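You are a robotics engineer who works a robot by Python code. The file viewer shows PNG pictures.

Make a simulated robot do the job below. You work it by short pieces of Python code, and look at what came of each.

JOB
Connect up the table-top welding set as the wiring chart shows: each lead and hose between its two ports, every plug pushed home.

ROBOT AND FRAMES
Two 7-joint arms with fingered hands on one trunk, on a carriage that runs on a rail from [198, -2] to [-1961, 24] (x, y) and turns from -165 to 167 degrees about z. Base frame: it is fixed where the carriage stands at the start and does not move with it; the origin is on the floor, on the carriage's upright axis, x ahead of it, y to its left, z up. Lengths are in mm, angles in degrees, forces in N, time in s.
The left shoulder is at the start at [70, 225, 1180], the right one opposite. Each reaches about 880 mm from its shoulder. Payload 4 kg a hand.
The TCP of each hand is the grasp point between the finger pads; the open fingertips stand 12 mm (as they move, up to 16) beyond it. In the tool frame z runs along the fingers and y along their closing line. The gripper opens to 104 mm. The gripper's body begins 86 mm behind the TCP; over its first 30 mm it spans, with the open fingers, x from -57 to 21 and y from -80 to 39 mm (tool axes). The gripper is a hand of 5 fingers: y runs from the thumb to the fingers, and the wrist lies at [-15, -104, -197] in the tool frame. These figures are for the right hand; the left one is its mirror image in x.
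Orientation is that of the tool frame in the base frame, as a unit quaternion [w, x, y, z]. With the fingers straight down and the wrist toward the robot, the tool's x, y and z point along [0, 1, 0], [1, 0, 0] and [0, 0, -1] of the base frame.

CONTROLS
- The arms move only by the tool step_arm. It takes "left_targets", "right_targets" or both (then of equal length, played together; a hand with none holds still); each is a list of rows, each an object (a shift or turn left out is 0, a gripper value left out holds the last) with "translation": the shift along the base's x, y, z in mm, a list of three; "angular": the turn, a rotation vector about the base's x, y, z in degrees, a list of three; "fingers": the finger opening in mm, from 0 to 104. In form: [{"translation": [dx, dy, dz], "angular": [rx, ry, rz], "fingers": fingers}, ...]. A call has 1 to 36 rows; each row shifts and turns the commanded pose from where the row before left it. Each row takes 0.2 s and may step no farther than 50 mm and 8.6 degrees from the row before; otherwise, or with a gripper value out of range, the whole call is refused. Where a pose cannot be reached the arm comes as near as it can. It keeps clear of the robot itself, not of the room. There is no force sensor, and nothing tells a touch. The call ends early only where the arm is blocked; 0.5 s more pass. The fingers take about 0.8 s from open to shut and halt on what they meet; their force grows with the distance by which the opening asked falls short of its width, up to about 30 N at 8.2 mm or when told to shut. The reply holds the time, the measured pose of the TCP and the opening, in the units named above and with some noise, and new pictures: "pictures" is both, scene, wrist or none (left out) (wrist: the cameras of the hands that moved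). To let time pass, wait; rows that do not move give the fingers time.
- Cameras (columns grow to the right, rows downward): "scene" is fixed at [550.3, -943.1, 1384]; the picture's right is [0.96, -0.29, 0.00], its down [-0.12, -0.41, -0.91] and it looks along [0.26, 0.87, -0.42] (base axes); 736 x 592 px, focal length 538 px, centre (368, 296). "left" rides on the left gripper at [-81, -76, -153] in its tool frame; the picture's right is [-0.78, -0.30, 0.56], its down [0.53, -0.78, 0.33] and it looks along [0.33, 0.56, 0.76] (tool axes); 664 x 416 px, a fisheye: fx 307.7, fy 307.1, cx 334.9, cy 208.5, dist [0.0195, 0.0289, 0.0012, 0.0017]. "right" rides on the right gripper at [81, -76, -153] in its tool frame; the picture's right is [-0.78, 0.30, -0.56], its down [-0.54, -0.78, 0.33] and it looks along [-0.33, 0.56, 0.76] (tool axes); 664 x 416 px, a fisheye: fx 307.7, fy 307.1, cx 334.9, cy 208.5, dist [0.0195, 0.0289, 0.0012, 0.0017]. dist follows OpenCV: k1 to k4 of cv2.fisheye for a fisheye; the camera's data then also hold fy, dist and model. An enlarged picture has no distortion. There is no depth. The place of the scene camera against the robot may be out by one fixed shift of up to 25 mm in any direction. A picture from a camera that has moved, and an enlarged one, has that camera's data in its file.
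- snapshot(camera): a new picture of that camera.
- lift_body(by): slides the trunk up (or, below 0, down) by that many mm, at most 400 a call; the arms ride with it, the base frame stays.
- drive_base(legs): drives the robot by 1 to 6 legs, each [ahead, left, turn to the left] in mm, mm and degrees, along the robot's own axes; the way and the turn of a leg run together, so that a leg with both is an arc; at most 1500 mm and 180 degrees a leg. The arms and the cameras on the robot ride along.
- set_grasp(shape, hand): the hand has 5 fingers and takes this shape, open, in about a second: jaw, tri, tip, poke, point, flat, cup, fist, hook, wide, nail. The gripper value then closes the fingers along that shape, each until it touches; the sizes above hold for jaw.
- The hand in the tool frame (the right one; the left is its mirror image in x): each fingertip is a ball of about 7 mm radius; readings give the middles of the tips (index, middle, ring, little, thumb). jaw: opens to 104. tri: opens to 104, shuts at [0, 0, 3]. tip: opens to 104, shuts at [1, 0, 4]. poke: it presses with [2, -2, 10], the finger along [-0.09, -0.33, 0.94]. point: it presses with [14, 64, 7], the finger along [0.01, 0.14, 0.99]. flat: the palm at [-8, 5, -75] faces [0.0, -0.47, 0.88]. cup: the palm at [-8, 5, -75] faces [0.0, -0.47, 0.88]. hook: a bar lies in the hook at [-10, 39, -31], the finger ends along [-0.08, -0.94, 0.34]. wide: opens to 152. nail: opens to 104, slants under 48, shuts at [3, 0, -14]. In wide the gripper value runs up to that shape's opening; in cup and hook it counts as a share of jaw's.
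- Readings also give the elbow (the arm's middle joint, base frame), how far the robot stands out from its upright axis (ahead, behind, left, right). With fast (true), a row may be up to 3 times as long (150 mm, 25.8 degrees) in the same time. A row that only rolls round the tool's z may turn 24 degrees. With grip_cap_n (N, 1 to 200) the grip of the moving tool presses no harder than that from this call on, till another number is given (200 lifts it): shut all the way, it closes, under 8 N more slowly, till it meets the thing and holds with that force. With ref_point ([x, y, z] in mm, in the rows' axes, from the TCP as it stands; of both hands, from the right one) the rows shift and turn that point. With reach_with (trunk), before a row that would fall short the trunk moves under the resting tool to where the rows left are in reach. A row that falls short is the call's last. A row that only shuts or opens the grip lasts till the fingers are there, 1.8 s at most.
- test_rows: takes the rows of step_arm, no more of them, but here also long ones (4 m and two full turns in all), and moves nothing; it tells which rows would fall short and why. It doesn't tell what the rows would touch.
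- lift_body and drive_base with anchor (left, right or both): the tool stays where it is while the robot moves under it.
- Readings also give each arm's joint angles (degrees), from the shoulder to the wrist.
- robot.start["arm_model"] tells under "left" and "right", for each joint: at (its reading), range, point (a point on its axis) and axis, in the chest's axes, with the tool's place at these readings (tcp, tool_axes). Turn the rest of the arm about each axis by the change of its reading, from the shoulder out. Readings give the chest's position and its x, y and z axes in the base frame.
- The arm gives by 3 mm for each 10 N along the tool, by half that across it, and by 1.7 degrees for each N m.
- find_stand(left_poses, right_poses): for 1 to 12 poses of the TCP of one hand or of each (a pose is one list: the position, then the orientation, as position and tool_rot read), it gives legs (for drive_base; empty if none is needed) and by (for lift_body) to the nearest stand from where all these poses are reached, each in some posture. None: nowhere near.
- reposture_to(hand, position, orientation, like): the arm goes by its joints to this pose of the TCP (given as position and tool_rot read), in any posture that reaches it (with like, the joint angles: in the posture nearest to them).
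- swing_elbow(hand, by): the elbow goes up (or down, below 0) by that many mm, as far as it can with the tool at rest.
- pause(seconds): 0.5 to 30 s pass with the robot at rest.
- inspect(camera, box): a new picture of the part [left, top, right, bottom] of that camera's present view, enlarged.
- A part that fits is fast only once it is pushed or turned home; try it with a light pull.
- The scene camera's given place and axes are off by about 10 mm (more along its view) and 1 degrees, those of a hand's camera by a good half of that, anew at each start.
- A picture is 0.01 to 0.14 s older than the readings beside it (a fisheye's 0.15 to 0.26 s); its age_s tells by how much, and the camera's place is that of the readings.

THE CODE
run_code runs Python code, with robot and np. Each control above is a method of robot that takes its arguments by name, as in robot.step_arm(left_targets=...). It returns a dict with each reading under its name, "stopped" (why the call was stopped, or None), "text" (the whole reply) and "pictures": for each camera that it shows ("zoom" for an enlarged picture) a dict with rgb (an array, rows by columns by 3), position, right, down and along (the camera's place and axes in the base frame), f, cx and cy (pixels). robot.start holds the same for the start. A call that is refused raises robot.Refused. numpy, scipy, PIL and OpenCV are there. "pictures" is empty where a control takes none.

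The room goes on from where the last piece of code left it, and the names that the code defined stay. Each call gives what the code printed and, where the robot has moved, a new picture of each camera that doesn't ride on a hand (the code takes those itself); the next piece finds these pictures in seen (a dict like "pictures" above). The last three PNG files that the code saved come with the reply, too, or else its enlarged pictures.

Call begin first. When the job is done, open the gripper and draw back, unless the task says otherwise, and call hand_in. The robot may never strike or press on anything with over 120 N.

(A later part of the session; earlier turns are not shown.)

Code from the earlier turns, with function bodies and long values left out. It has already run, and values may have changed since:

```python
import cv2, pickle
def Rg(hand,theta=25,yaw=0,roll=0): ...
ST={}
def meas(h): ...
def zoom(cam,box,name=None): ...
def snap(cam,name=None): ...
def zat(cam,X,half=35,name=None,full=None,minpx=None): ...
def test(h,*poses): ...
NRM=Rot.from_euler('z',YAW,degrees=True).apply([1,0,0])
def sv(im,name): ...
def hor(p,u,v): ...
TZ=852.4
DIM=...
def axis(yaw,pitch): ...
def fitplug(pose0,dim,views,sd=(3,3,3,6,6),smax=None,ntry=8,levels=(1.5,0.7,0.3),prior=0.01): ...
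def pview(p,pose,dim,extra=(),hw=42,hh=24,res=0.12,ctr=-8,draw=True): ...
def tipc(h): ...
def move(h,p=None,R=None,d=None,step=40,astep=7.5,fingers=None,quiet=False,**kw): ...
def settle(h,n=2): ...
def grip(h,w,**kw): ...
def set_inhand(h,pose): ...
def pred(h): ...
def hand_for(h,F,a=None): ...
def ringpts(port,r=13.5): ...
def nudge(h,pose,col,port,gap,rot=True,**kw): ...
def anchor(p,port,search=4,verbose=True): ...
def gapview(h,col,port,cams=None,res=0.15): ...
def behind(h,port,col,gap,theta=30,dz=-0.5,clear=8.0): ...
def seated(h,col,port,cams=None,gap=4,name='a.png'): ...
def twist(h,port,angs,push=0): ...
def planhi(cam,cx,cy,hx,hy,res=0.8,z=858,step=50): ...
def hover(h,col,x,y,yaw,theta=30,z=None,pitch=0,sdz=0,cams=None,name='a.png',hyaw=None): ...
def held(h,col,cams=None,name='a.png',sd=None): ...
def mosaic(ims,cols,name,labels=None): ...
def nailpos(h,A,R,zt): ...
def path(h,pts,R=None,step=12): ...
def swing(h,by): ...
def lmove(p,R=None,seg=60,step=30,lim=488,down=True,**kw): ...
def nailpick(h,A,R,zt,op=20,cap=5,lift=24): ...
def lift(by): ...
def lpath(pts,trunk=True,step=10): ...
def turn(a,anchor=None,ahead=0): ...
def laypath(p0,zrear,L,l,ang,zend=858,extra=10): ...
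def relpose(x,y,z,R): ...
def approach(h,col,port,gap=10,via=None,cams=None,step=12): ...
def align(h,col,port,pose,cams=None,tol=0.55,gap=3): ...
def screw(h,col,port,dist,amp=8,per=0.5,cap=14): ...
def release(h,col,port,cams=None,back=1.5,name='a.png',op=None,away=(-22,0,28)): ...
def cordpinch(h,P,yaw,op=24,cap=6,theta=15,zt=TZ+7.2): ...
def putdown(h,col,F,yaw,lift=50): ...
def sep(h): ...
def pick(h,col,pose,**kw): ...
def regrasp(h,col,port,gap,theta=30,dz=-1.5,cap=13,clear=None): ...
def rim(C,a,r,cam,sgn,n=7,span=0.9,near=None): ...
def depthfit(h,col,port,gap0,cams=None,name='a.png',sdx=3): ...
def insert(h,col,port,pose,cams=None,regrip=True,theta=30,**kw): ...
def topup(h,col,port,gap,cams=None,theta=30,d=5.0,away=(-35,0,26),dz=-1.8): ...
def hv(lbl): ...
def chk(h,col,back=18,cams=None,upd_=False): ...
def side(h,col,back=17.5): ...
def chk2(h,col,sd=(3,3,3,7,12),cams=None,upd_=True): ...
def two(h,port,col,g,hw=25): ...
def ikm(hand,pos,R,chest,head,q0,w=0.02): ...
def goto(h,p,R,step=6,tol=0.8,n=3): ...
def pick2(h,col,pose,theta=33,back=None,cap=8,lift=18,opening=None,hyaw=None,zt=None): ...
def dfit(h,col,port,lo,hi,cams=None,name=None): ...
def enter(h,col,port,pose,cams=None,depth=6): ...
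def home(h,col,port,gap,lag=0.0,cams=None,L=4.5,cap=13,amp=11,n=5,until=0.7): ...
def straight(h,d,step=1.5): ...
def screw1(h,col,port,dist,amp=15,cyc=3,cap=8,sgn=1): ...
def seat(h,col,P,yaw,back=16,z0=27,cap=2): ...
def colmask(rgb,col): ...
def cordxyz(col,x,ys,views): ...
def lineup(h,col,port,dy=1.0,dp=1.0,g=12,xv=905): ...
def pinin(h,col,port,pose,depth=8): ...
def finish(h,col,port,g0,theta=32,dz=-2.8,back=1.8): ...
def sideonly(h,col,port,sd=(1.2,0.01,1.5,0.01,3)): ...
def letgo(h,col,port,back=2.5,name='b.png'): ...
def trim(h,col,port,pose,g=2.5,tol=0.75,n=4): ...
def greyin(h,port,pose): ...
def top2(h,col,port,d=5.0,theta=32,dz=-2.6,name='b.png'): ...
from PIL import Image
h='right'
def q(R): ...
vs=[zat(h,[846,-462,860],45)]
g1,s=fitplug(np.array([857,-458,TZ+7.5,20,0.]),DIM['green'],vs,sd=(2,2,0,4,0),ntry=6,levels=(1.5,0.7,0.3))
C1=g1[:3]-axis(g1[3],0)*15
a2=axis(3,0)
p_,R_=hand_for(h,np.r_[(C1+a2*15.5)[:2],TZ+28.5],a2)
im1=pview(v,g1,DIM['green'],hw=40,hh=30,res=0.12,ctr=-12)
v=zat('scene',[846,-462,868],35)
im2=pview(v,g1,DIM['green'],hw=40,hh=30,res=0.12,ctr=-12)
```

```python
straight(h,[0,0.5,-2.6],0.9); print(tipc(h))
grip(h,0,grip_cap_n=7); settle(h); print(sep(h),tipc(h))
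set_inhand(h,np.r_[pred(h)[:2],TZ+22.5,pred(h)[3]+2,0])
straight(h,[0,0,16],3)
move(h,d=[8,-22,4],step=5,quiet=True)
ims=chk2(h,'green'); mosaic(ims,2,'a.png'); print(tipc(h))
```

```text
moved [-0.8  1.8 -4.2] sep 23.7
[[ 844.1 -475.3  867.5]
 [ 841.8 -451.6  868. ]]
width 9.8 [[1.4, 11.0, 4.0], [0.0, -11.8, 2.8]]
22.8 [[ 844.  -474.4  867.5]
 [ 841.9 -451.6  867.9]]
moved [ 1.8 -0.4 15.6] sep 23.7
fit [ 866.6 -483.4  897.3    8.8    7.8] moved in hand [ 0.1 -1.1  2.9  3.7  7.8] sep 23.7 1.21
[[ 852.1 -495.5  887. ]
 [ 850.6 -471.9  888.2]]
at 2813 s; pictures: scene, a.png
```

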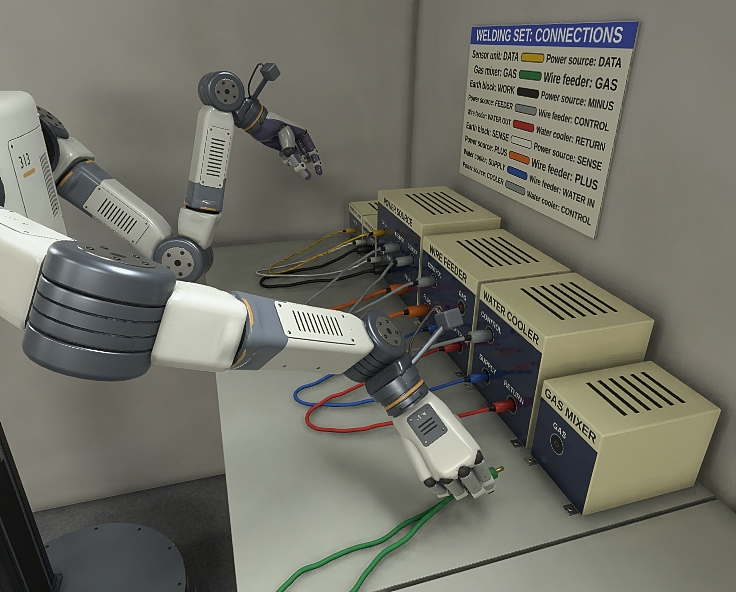

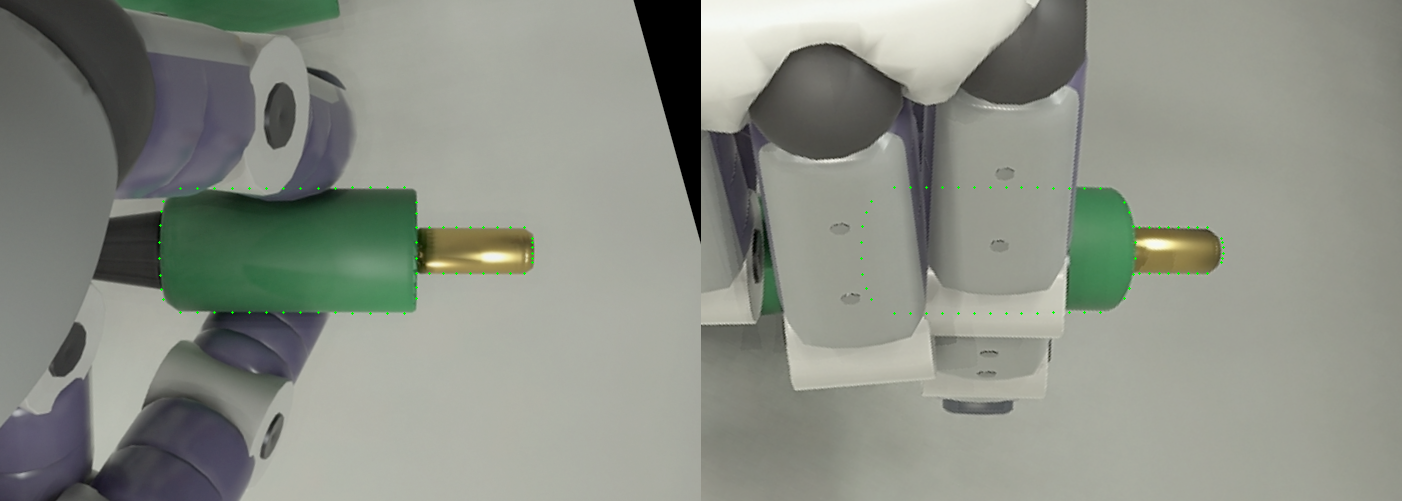

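```python
port='gm_gas'; pose=lineup(h,'green',port)
```

```text
ring right [-1. -1.] 0.63; ring scene [-0.1  0.1] 0.97; pred [-13.1  -0.8  -0.3   0.9   0.7] seen [gap,left,up,yaw,pitch] [-13.5   1.1   2.4  -0.3   2.3] score 1.02
ring right [-1.3  0.4] 0.6; ring scene [-0.2 -0.1] 0.96; pred [-9.8 -0.5  1.6 -0.3  2.3] seen [gap,left,up,yaw,pitch] [-11.2  -0.2   1.2  -0.2   3.3] score 1.05
ring right [-1.4 -1.4] 0.28; ring scene [-0.1  0.1] 0.96; pred [-12.3   1.8  -0.4  -0.1   0.2] seen [gap,left,up,yaw,pitch] [-11.4   0.2   1.2  -0.2   2.1] score 1.02
ring right [-1.4 -1.7] 0.28; ring scene [-0.1  0.2] 0.96; pred [-9.9 -1.   0.1 -0.2  2.2] seen [gap,left,up,yaw,pitch] [-10.3  -0.    0.2  -0.1   2.5] score 1.05
sep 23.7
at 2824 s; pictures: scene, a.png
```

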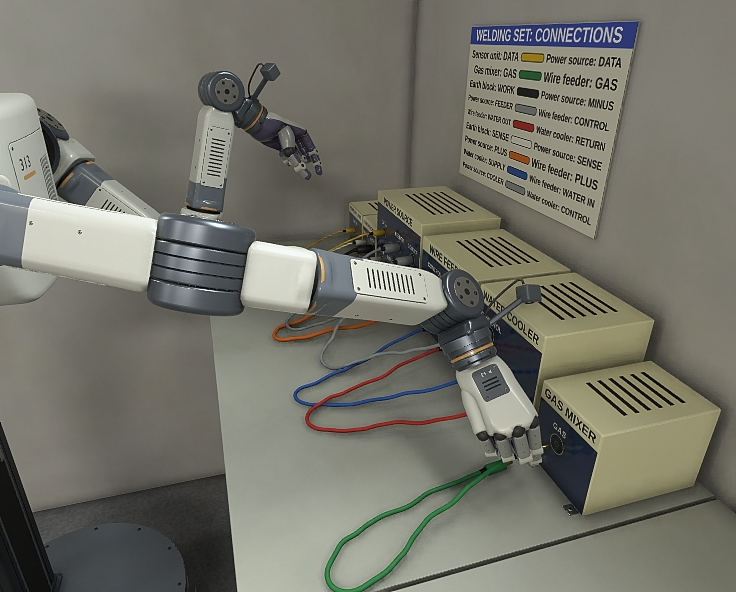

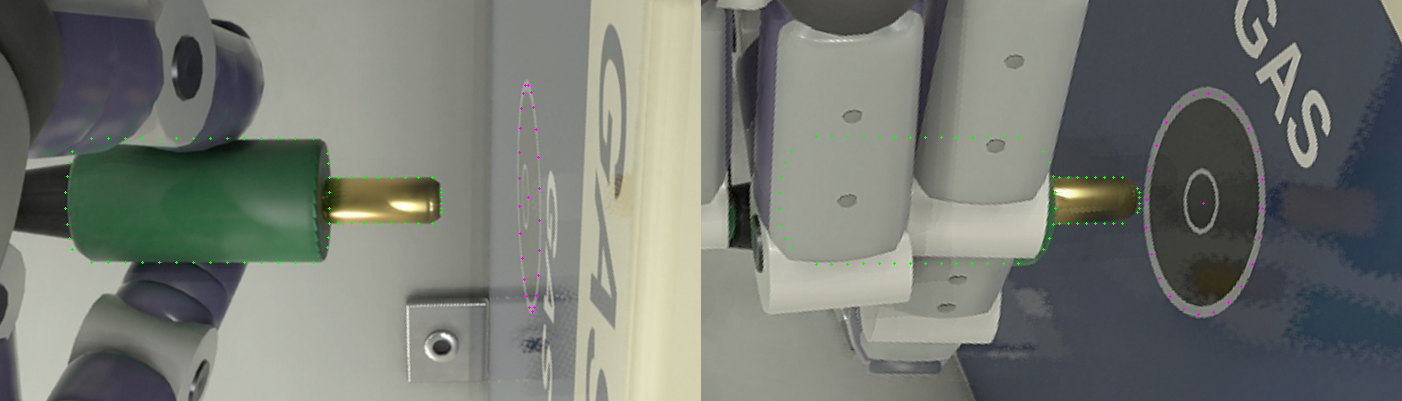

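```python
pinin(h,'green',port,pose)
```

```text
moved [ 7.5 -0.1  0.1] sep 23.7
moved [ 9.  -2.2  0.5] sep 22.1
at 2829 s; pictures: scene, b.png
```

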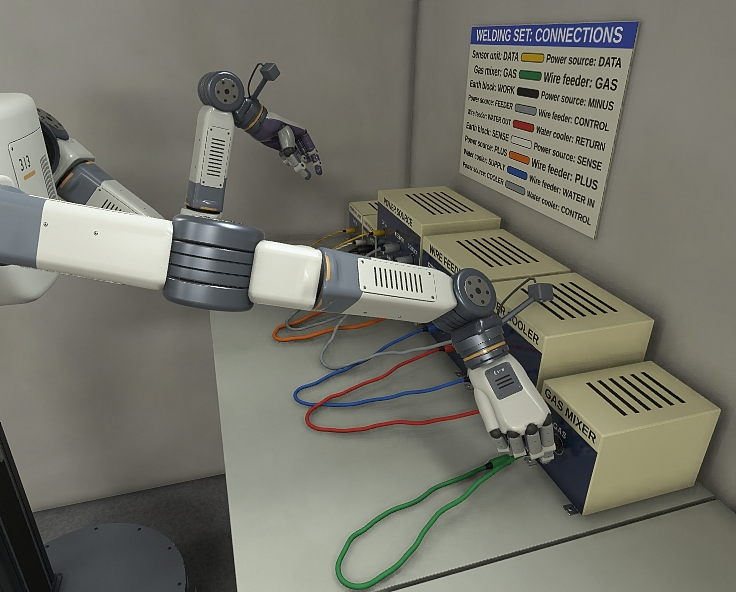

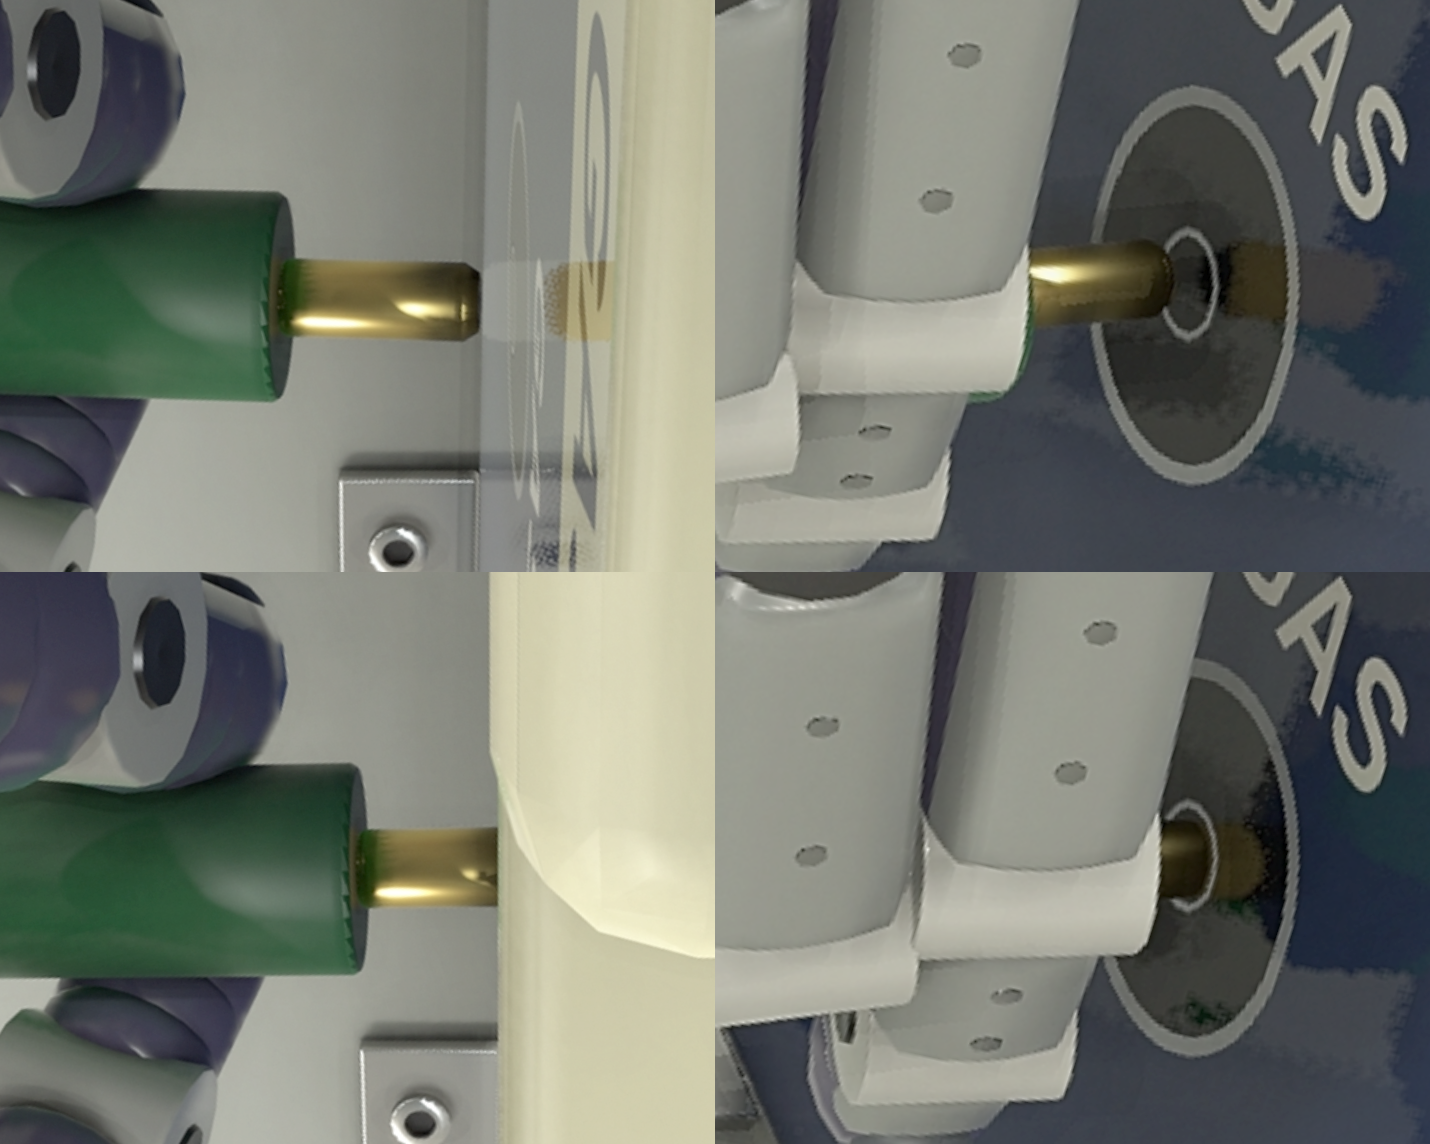

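```python
screw1(h,'green',port,3.5,cap=9); ims=two(h,port,'green',16)
screw1(h,'green',port,2.5,cap=9,cyc=2); ims+=two(h,port,'green',16); mosaic(ims,2,'b.png')
```

```text
screw 3.5 hand moved [ 6.   2.3 -0.5] sep 20.6
screw 2.5 hand moved [ 0.6  0.1 -2.3] sep 17.2
at 2838 s; pictures: scene, b.png
```

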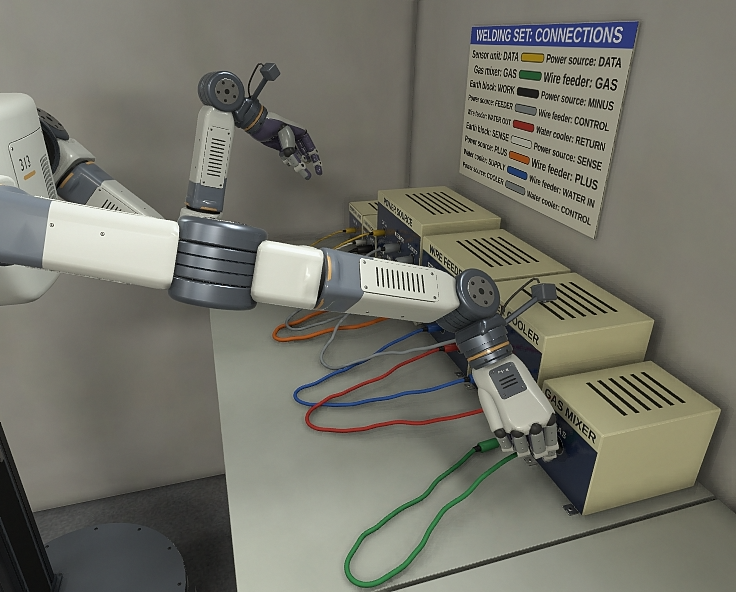

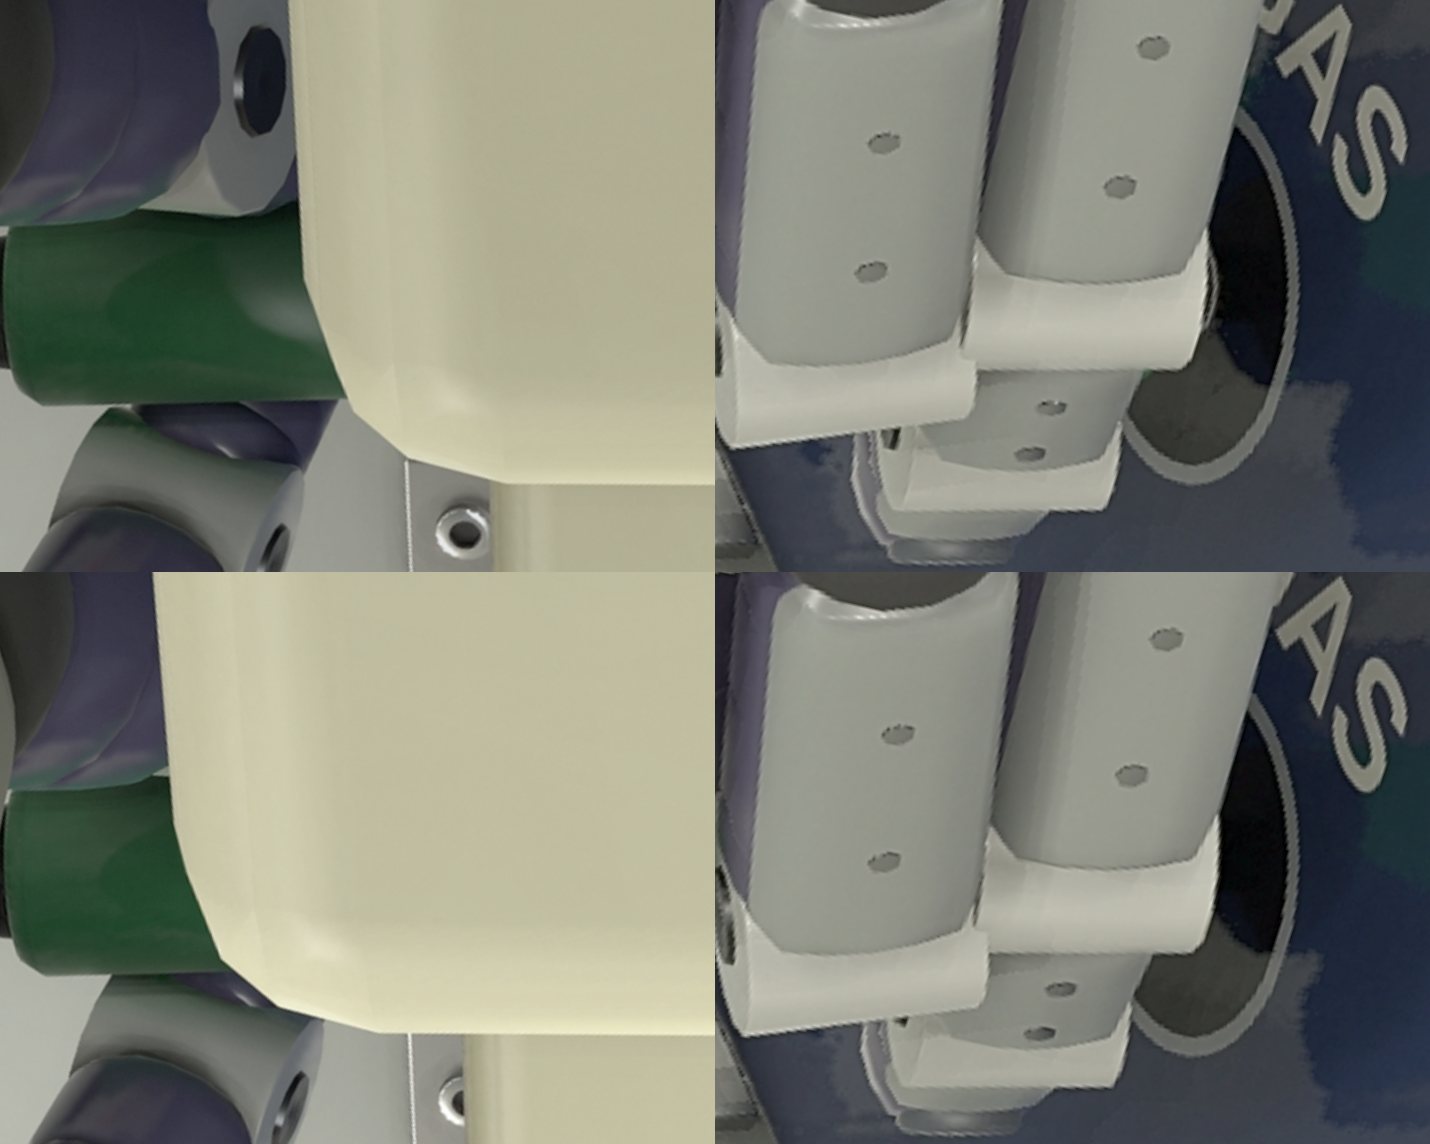

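```python
straight(h,-NRM*1.8); grip(h,28); move(h,d=[-7,0,2],quiet=True)
regrasp(h,'green',port,5.5,theta=34,dz=-2.8); print(sep(h))
g,im3=dfit(h,'green',port,3,9,name='a.png')
```

```text
moved [-1.1 -2.5  1. ] sep 17.2
width 30.3 [[0.4, 21.4, 4.7], [-0.8, -22.2, 2.6]]
width 23.3 [[0.7, 19.1, 4.6], [-0.2, -19.1, 2.6]]
regrasp err [1.  0.1 0.3]
width 8.9 [[1.7, 11.1, 3.8], [0.0, -13.3, 3.7]]
24.4
gm_gas gap 5.2 yaw 2.5 pitch 4.0 score 3.1
at 2853 s; pictures: scene, a.png
```

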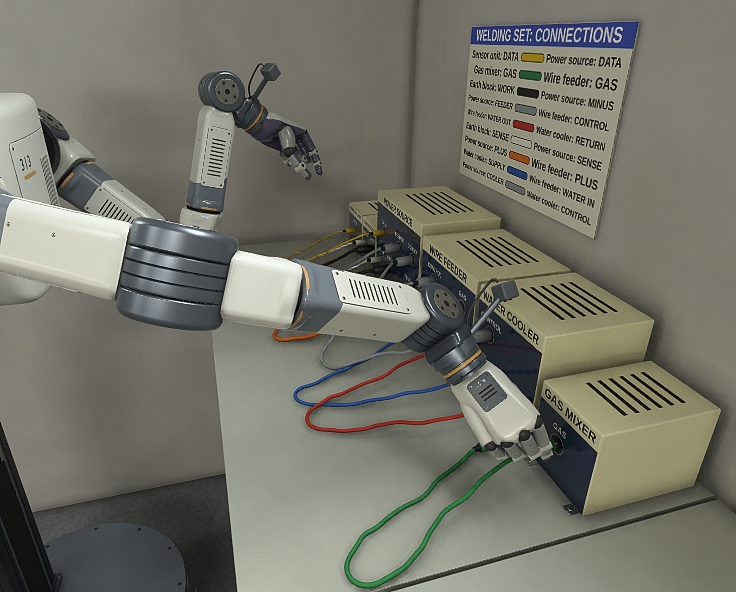

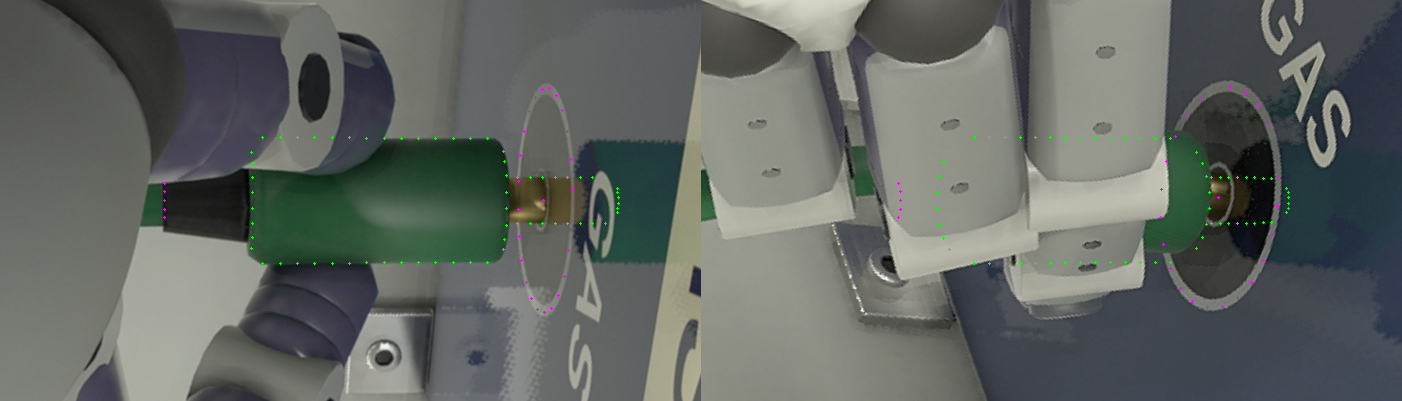

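```python
gap,lag=home(h,'green',port,g); print(gap,lag)
```

```text
screw 8.700000000000003 hand moved [ 4.9 -1.4  1. ] w 9.6
gm_gas gap 1.7 yaw 3.5 pitch 3.5 score 3.8
  lag 5.2 sep 24.0
screw 0.05 hand moved [ 3.7  2.  -0.5] w 9.1
gm_gas gap -0.5 yaw 0.5 pitch 3.0 score 3.1
  lag 3.1 sep 23.7
-0.5 3.0500000000000007
at 2864 s; pictures: scene, b.png
```

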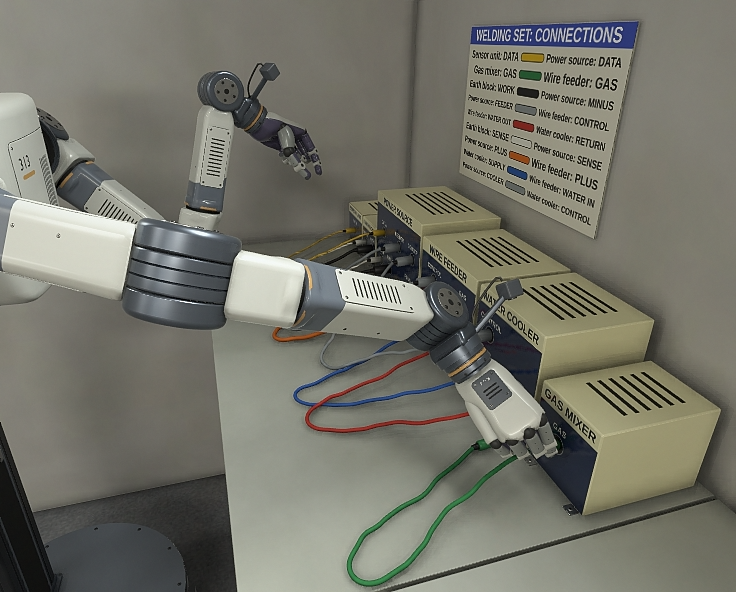

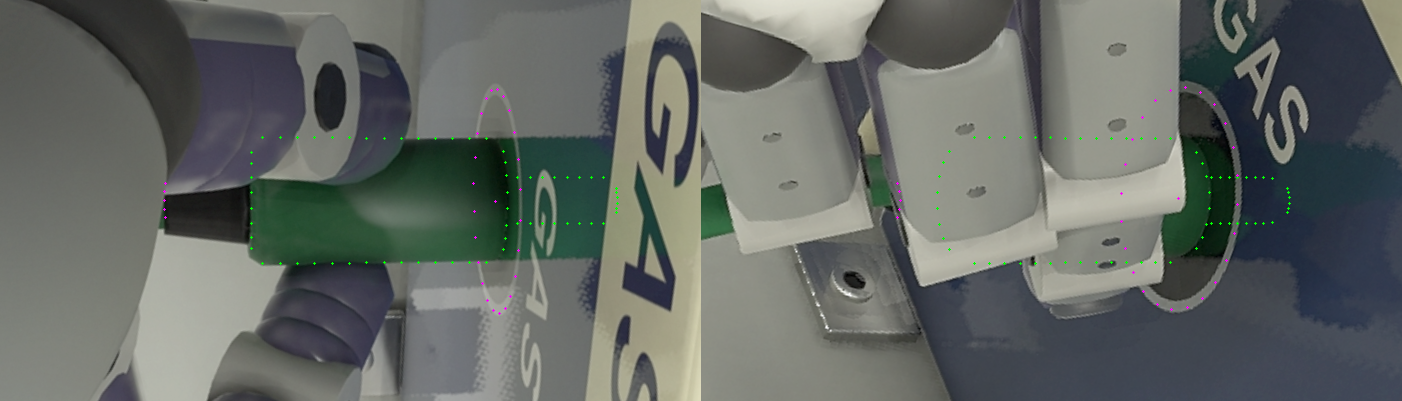

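```python
straight(h,[0,0,0.7]); screw(h,'green',port,1.0,per=1/16+1e-6,amp=10,cap=13); print(sep(h))
g=letgo(h,'green',port,back=2.0)
```

```text
moved [0.  0.  0.1] sep 23.7
screw 1.0 hand moved [ 0.4 -0.8  3.4] w 8.1
22.4
moved [-0.7 -1.1 -2.8] sep 24.1
width 28.7 [[0.7, 21.9, 4.5], [0.4, -23.4, 3.0]]
gm_gas gap -0.2 yaw 0.0 pitch -0.5 score 3.1
at 2877 s; pictures: scene, b.png
```

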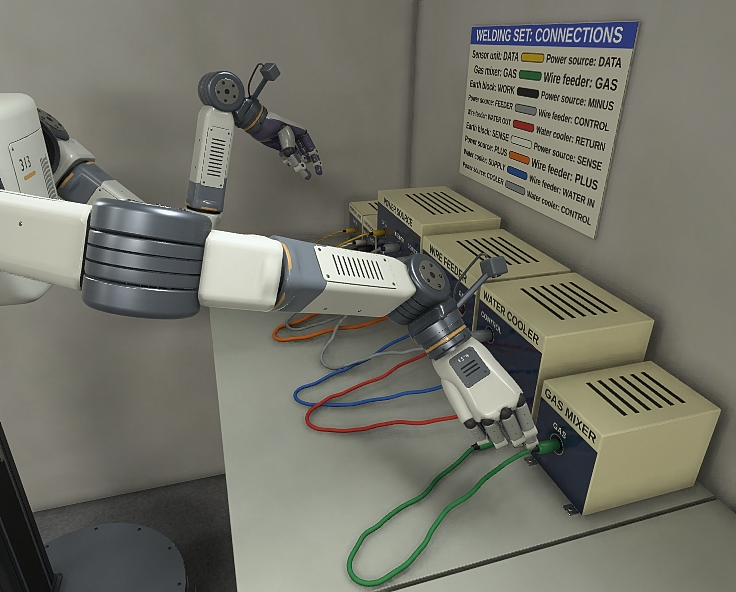

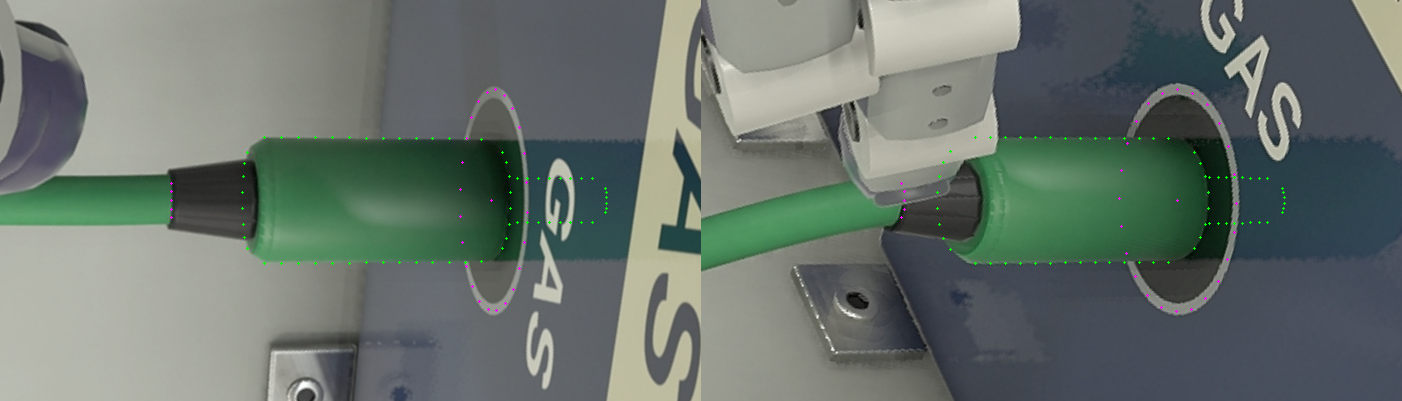

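```python
move(h,[790,-470,1020],Rg(h,12,0),step=20,quiet=True); settle(h)
im=planhi(h,810,-410,160,160,res=0.36,z=859,step=40); sv(im,'a.png')
vs=[zoom('scene',[300,360,560,560]),zat(h,[820,-340,860],110)]
for x in (740,770,800,830,860): print(x,cordxyz('red',x,(-375,-295),vs))
```

```text
740 (array([ 740., -375.,    1.]), np.float64(0.0))
770 (array([ 770., -319.,   17.]), np.float64(41.67943463453162))
800 (array([ 800. , -326.5,   20.5]), np.float64(68.36279296875))
830 (array([ 830. , -345. ,   26.5]), np.float64(67.19999313354492))
860 (array([ 860. , -352.5,   32.5]), np.float64(69.43578870467809))
at 2880 s; pictures: scene, a.png
```

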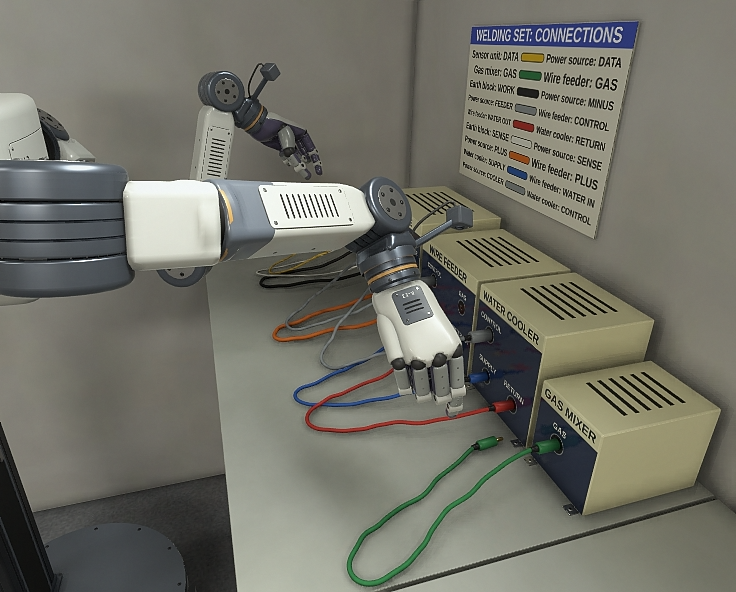

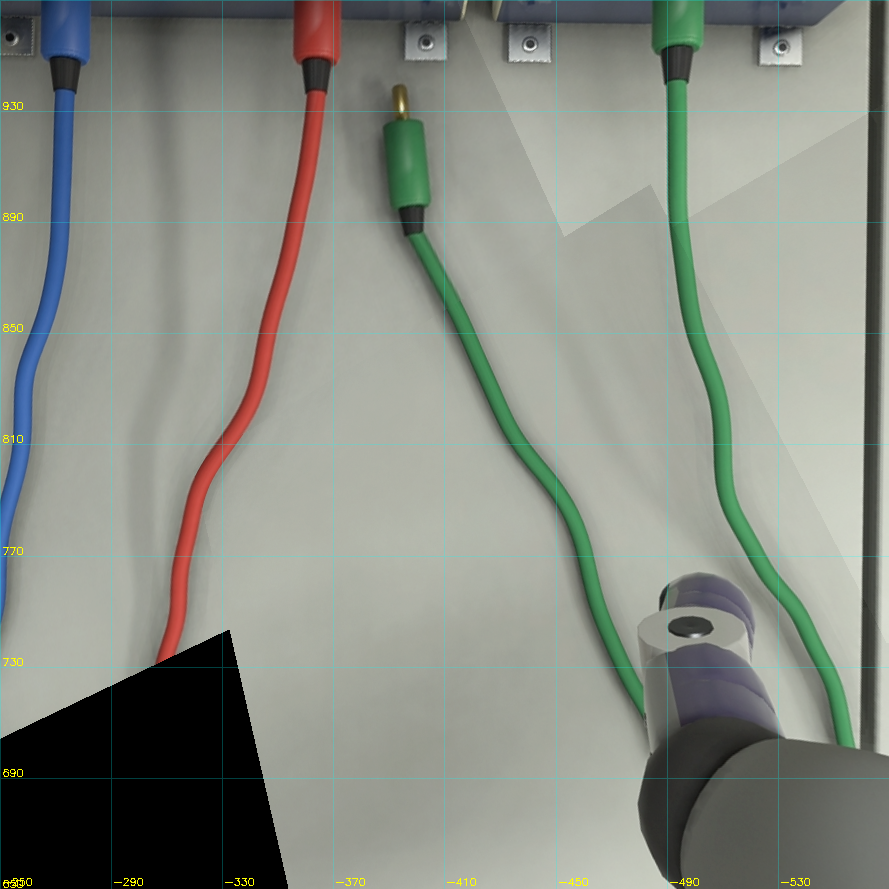

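```python
pose=hover(h,'green',926,-395,4,theta=34,hyaw=22); print(ST['right_joint angles'])
Image.fromarray(snap(h)['rgb']).resize((1328,832)).save('b.png')
```

```text
green [ 924.9 -394.1  859.9    5.6    0. ] score 1.26
[90.2, 49.6, -114.5, 86.1, -143.2, 55.1, -38.9]
at 2883 s; pictures: scene, a.png, b.png
```

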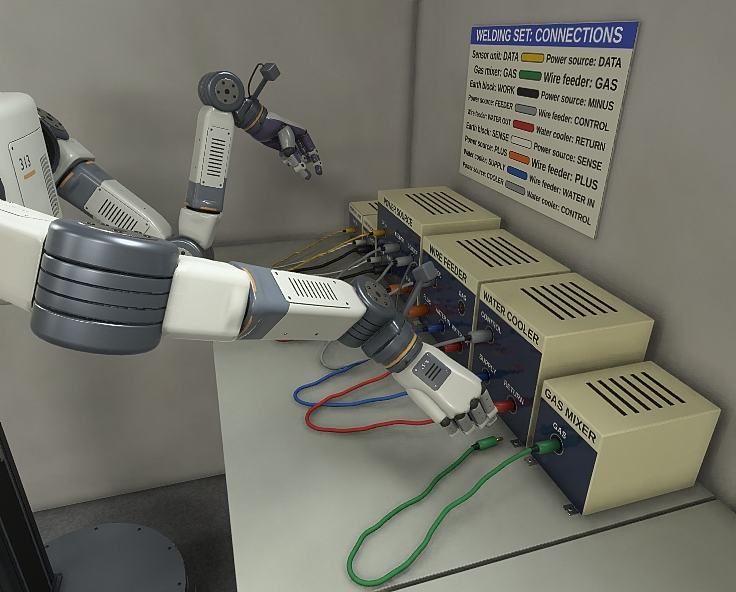

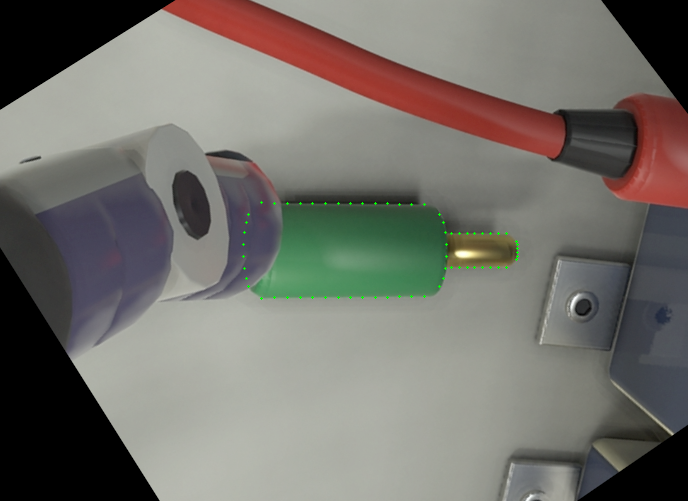

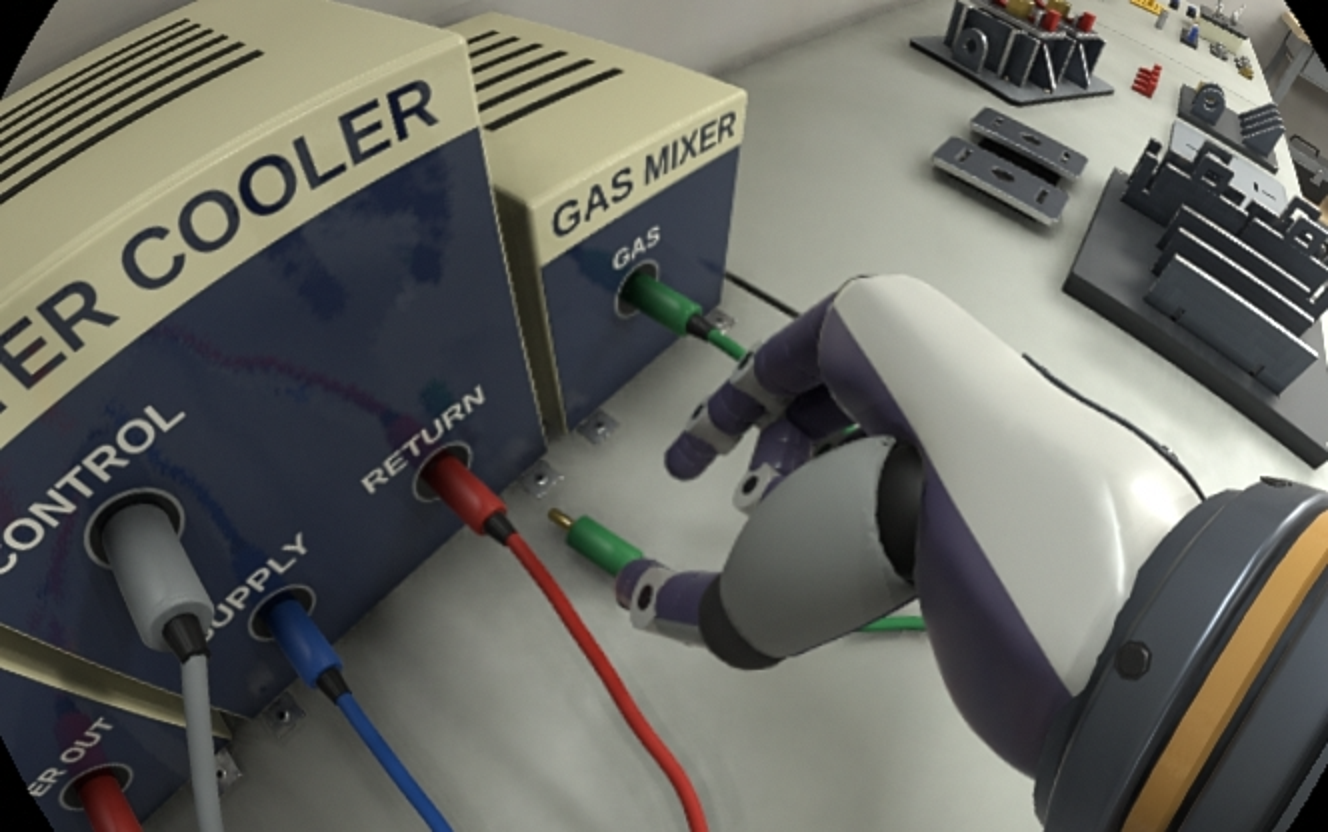

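```python
ok=pick2(h,'green',pose,theta=34,back=16,cap=6,opening=23,lift=3,hyaw=20)
if ok:
    move(h,d=[-45,-10,1],step=5,quiet=True); print(sep(h))
    ims=chk2(h,'green',sd=(3,3,2,9,8)); mosaic(ims,2,'b.png')
```

```text
at grasp, err [-0.3 -0.2  1.7]
width 18.1 [[1.2, 12.0, 3.3], [0.6, -14.1, 2.1]]
width 15.6 [[1.2, 12.0, 3.3], [0.6, -14.1, 2.1]]
lifted; sep 25.9 True
25.3
fit [ 881.4 -400.1  861.2   11.1   -1.6] moved in hand [ 0.   3.1 -1.7  5.6 -1.7] sep 25.3 0.77
at 2902 s; pictures: scene, b.png
```

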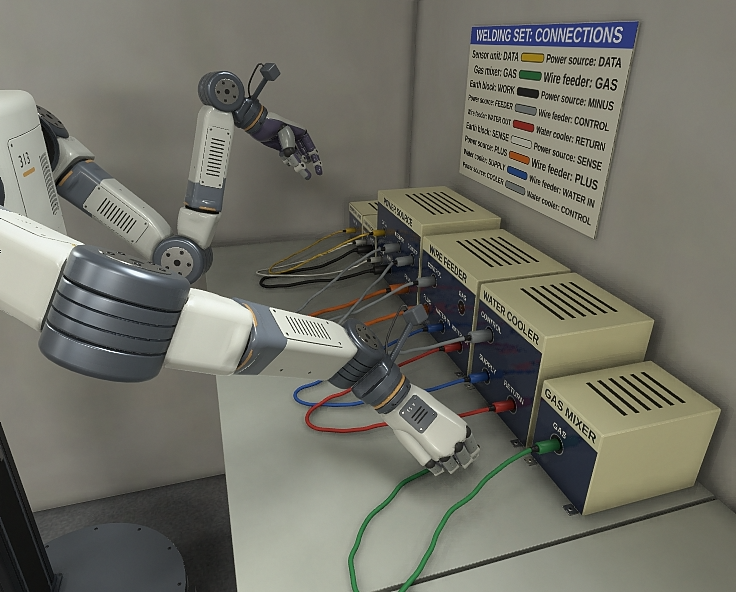

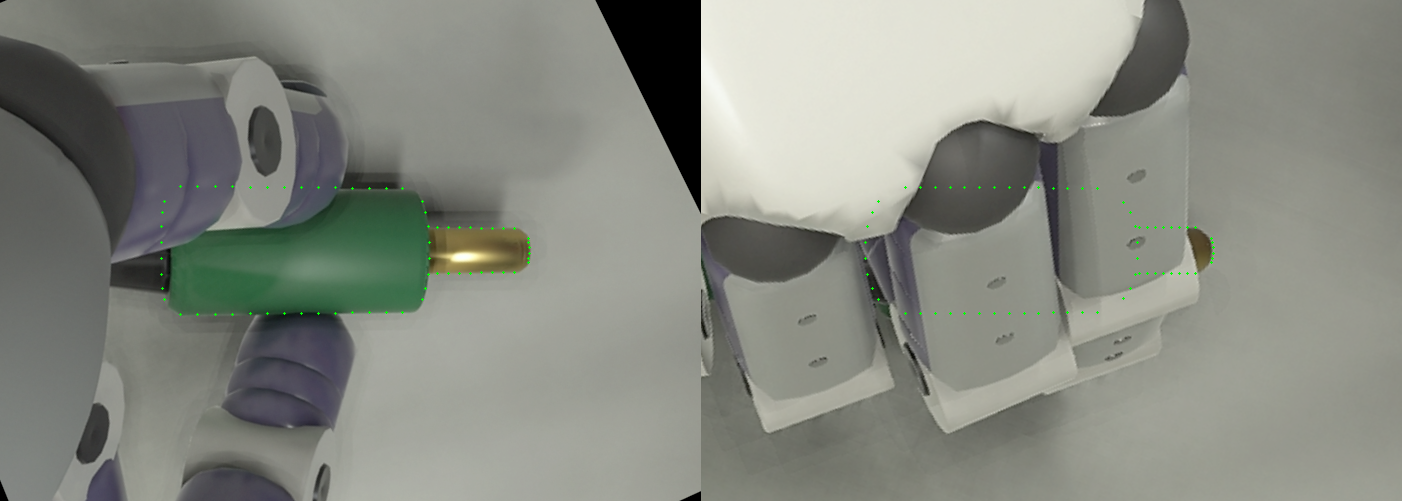

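```python
R_=Rg(h,34,18); p1=np.array([795,-372,TZ+11])-R_.apply([0,0,3.2]); print(test(h,(p1,R_),(p1+[-10,50,25],R_),(p1+[-10,50,-3],R_)))
move(h,p1,R_,step=6,astep=2,quiet=True); print(sep(h),ST['right_joint angles'])
ims=chk2(h,'green',sd=(3,3,2,9,8)); mosaic(ims,2,'b.png')
vs=[zat('scene',[790,-325,870],60),zat(h,[790,-325,870],60)]
for x in (765,775,785,795,805,815): print(x,cordxyz('red',x,(-350,-295),vs))
mosaic([cv2.resize(v['rgb'],(600,600)) for v in vs],2,'a.png')
```

```text
every row is in reach
25.3 [83.4, 53.8, -116.3, 101.7, -155.9, 66.4, -21.9]
fit [ 811.6 -366.4  863.4   11.    -2.8] moved in hand [ 0.2 -0.3  1.1  1.3 -1. ] sep 25.3 0.92
765 (array([ 765., -350.,    1.]), np.float64(0.0))
775 (array([ 775., -350.,    1.]), np.float64(0.0))
785 (array([ 785., -350.,    1.]), np.float64(0.0))
795 (array([ 795., -350.,    1.]), np.float64(0.0))
805 (array([ 805., -350.,    1.]), np.float64(0.0))
815 (array([ 815. , -335.5,   22. ]), np.float64(153.25297389668776))
at 2905 s; pictures: scene, b.png, a.png
```

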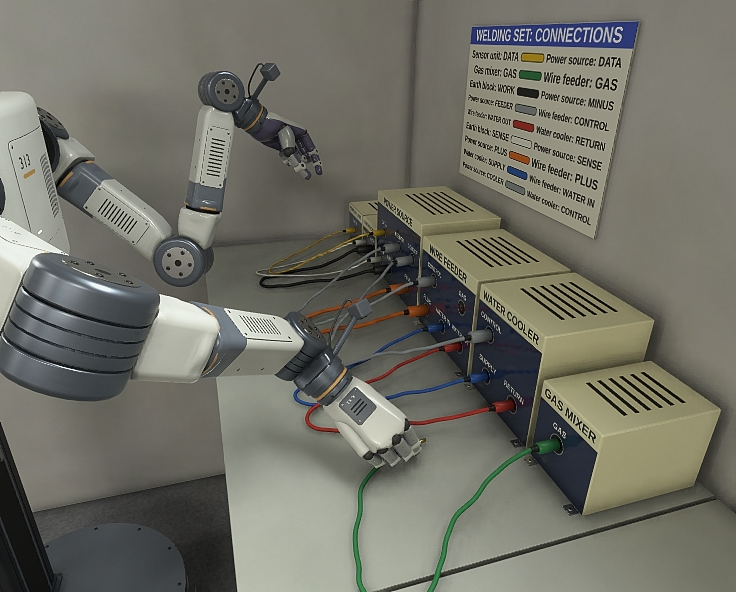

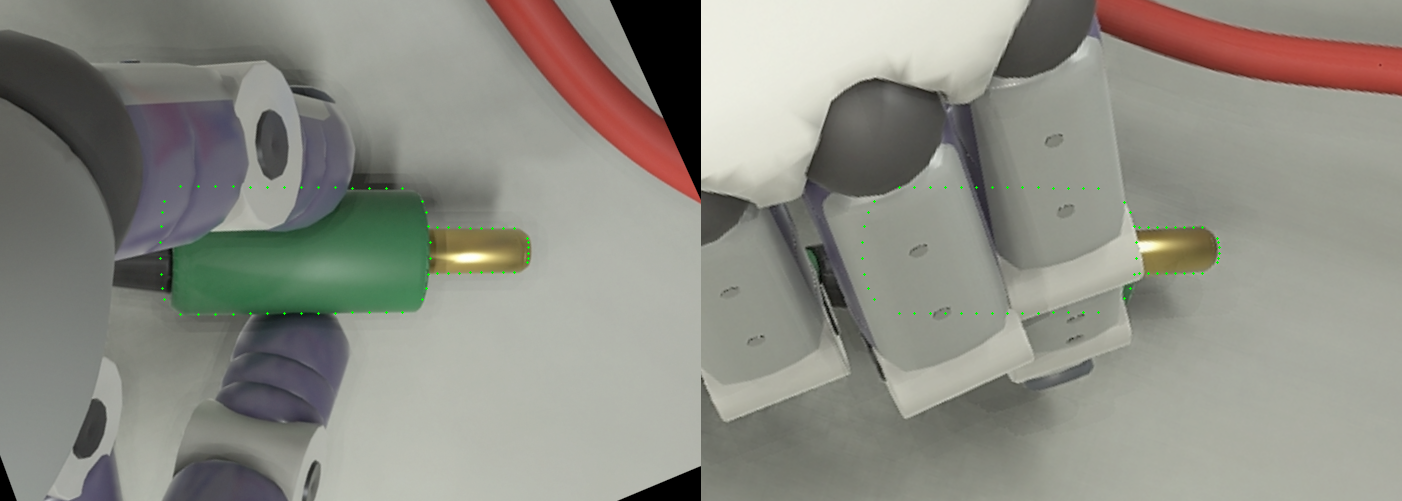

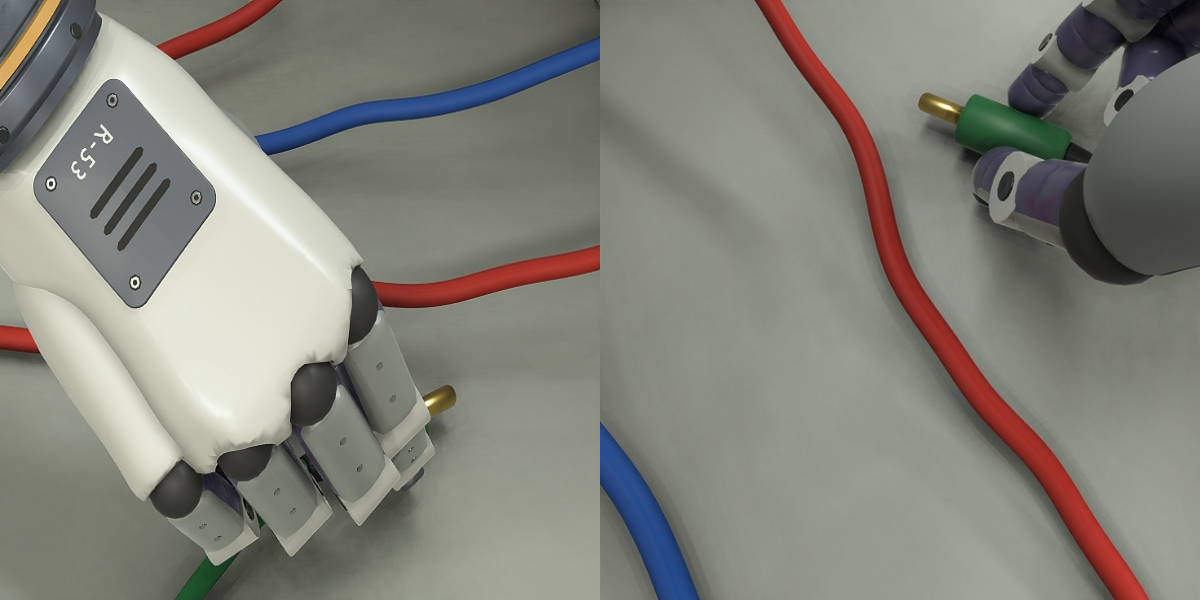

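```python
print(tipc(h).mean(0),pred(h))
straight(h,[0,0,26],4)
c=pred(h); C=c[:3]-axis(*c[3:5])*16; d=np.array([790,-322.8,0])-C; d[2]=0
move(h,d=d,step=5,quiet=True); settle(h); print(sep(h),ST['right_joint angles'])
c=pred(h); C=c[:3]-axis(*c[3:5])*16; print(C)
straight(h,[790-C[0],-322.8-C[1],TZ+29-C[2]],2)
c=pred(h); v=zat(h,C,45); mosaic([pview(v,c,DIM['green'],hw=45,hh=30,res=0.12,ctr=-12),side(h,'green')],2,'a.png')
```

```text
[ 795.8 -370.1  863.3] [ 811.6 -366.4  863.4   11.    -2.8]
moved [-1.  -1.1 26.5] sep 24.8
24.8 [84.6, 50.1, -114.5, 106.6, -153.5, 74.4, -20.4]
[ 788.6 -322.2  890.3]
moved [ 4.1 -0.4 -8.7] sep 24.4
at 2915 s; pictures: scene, a.png
```

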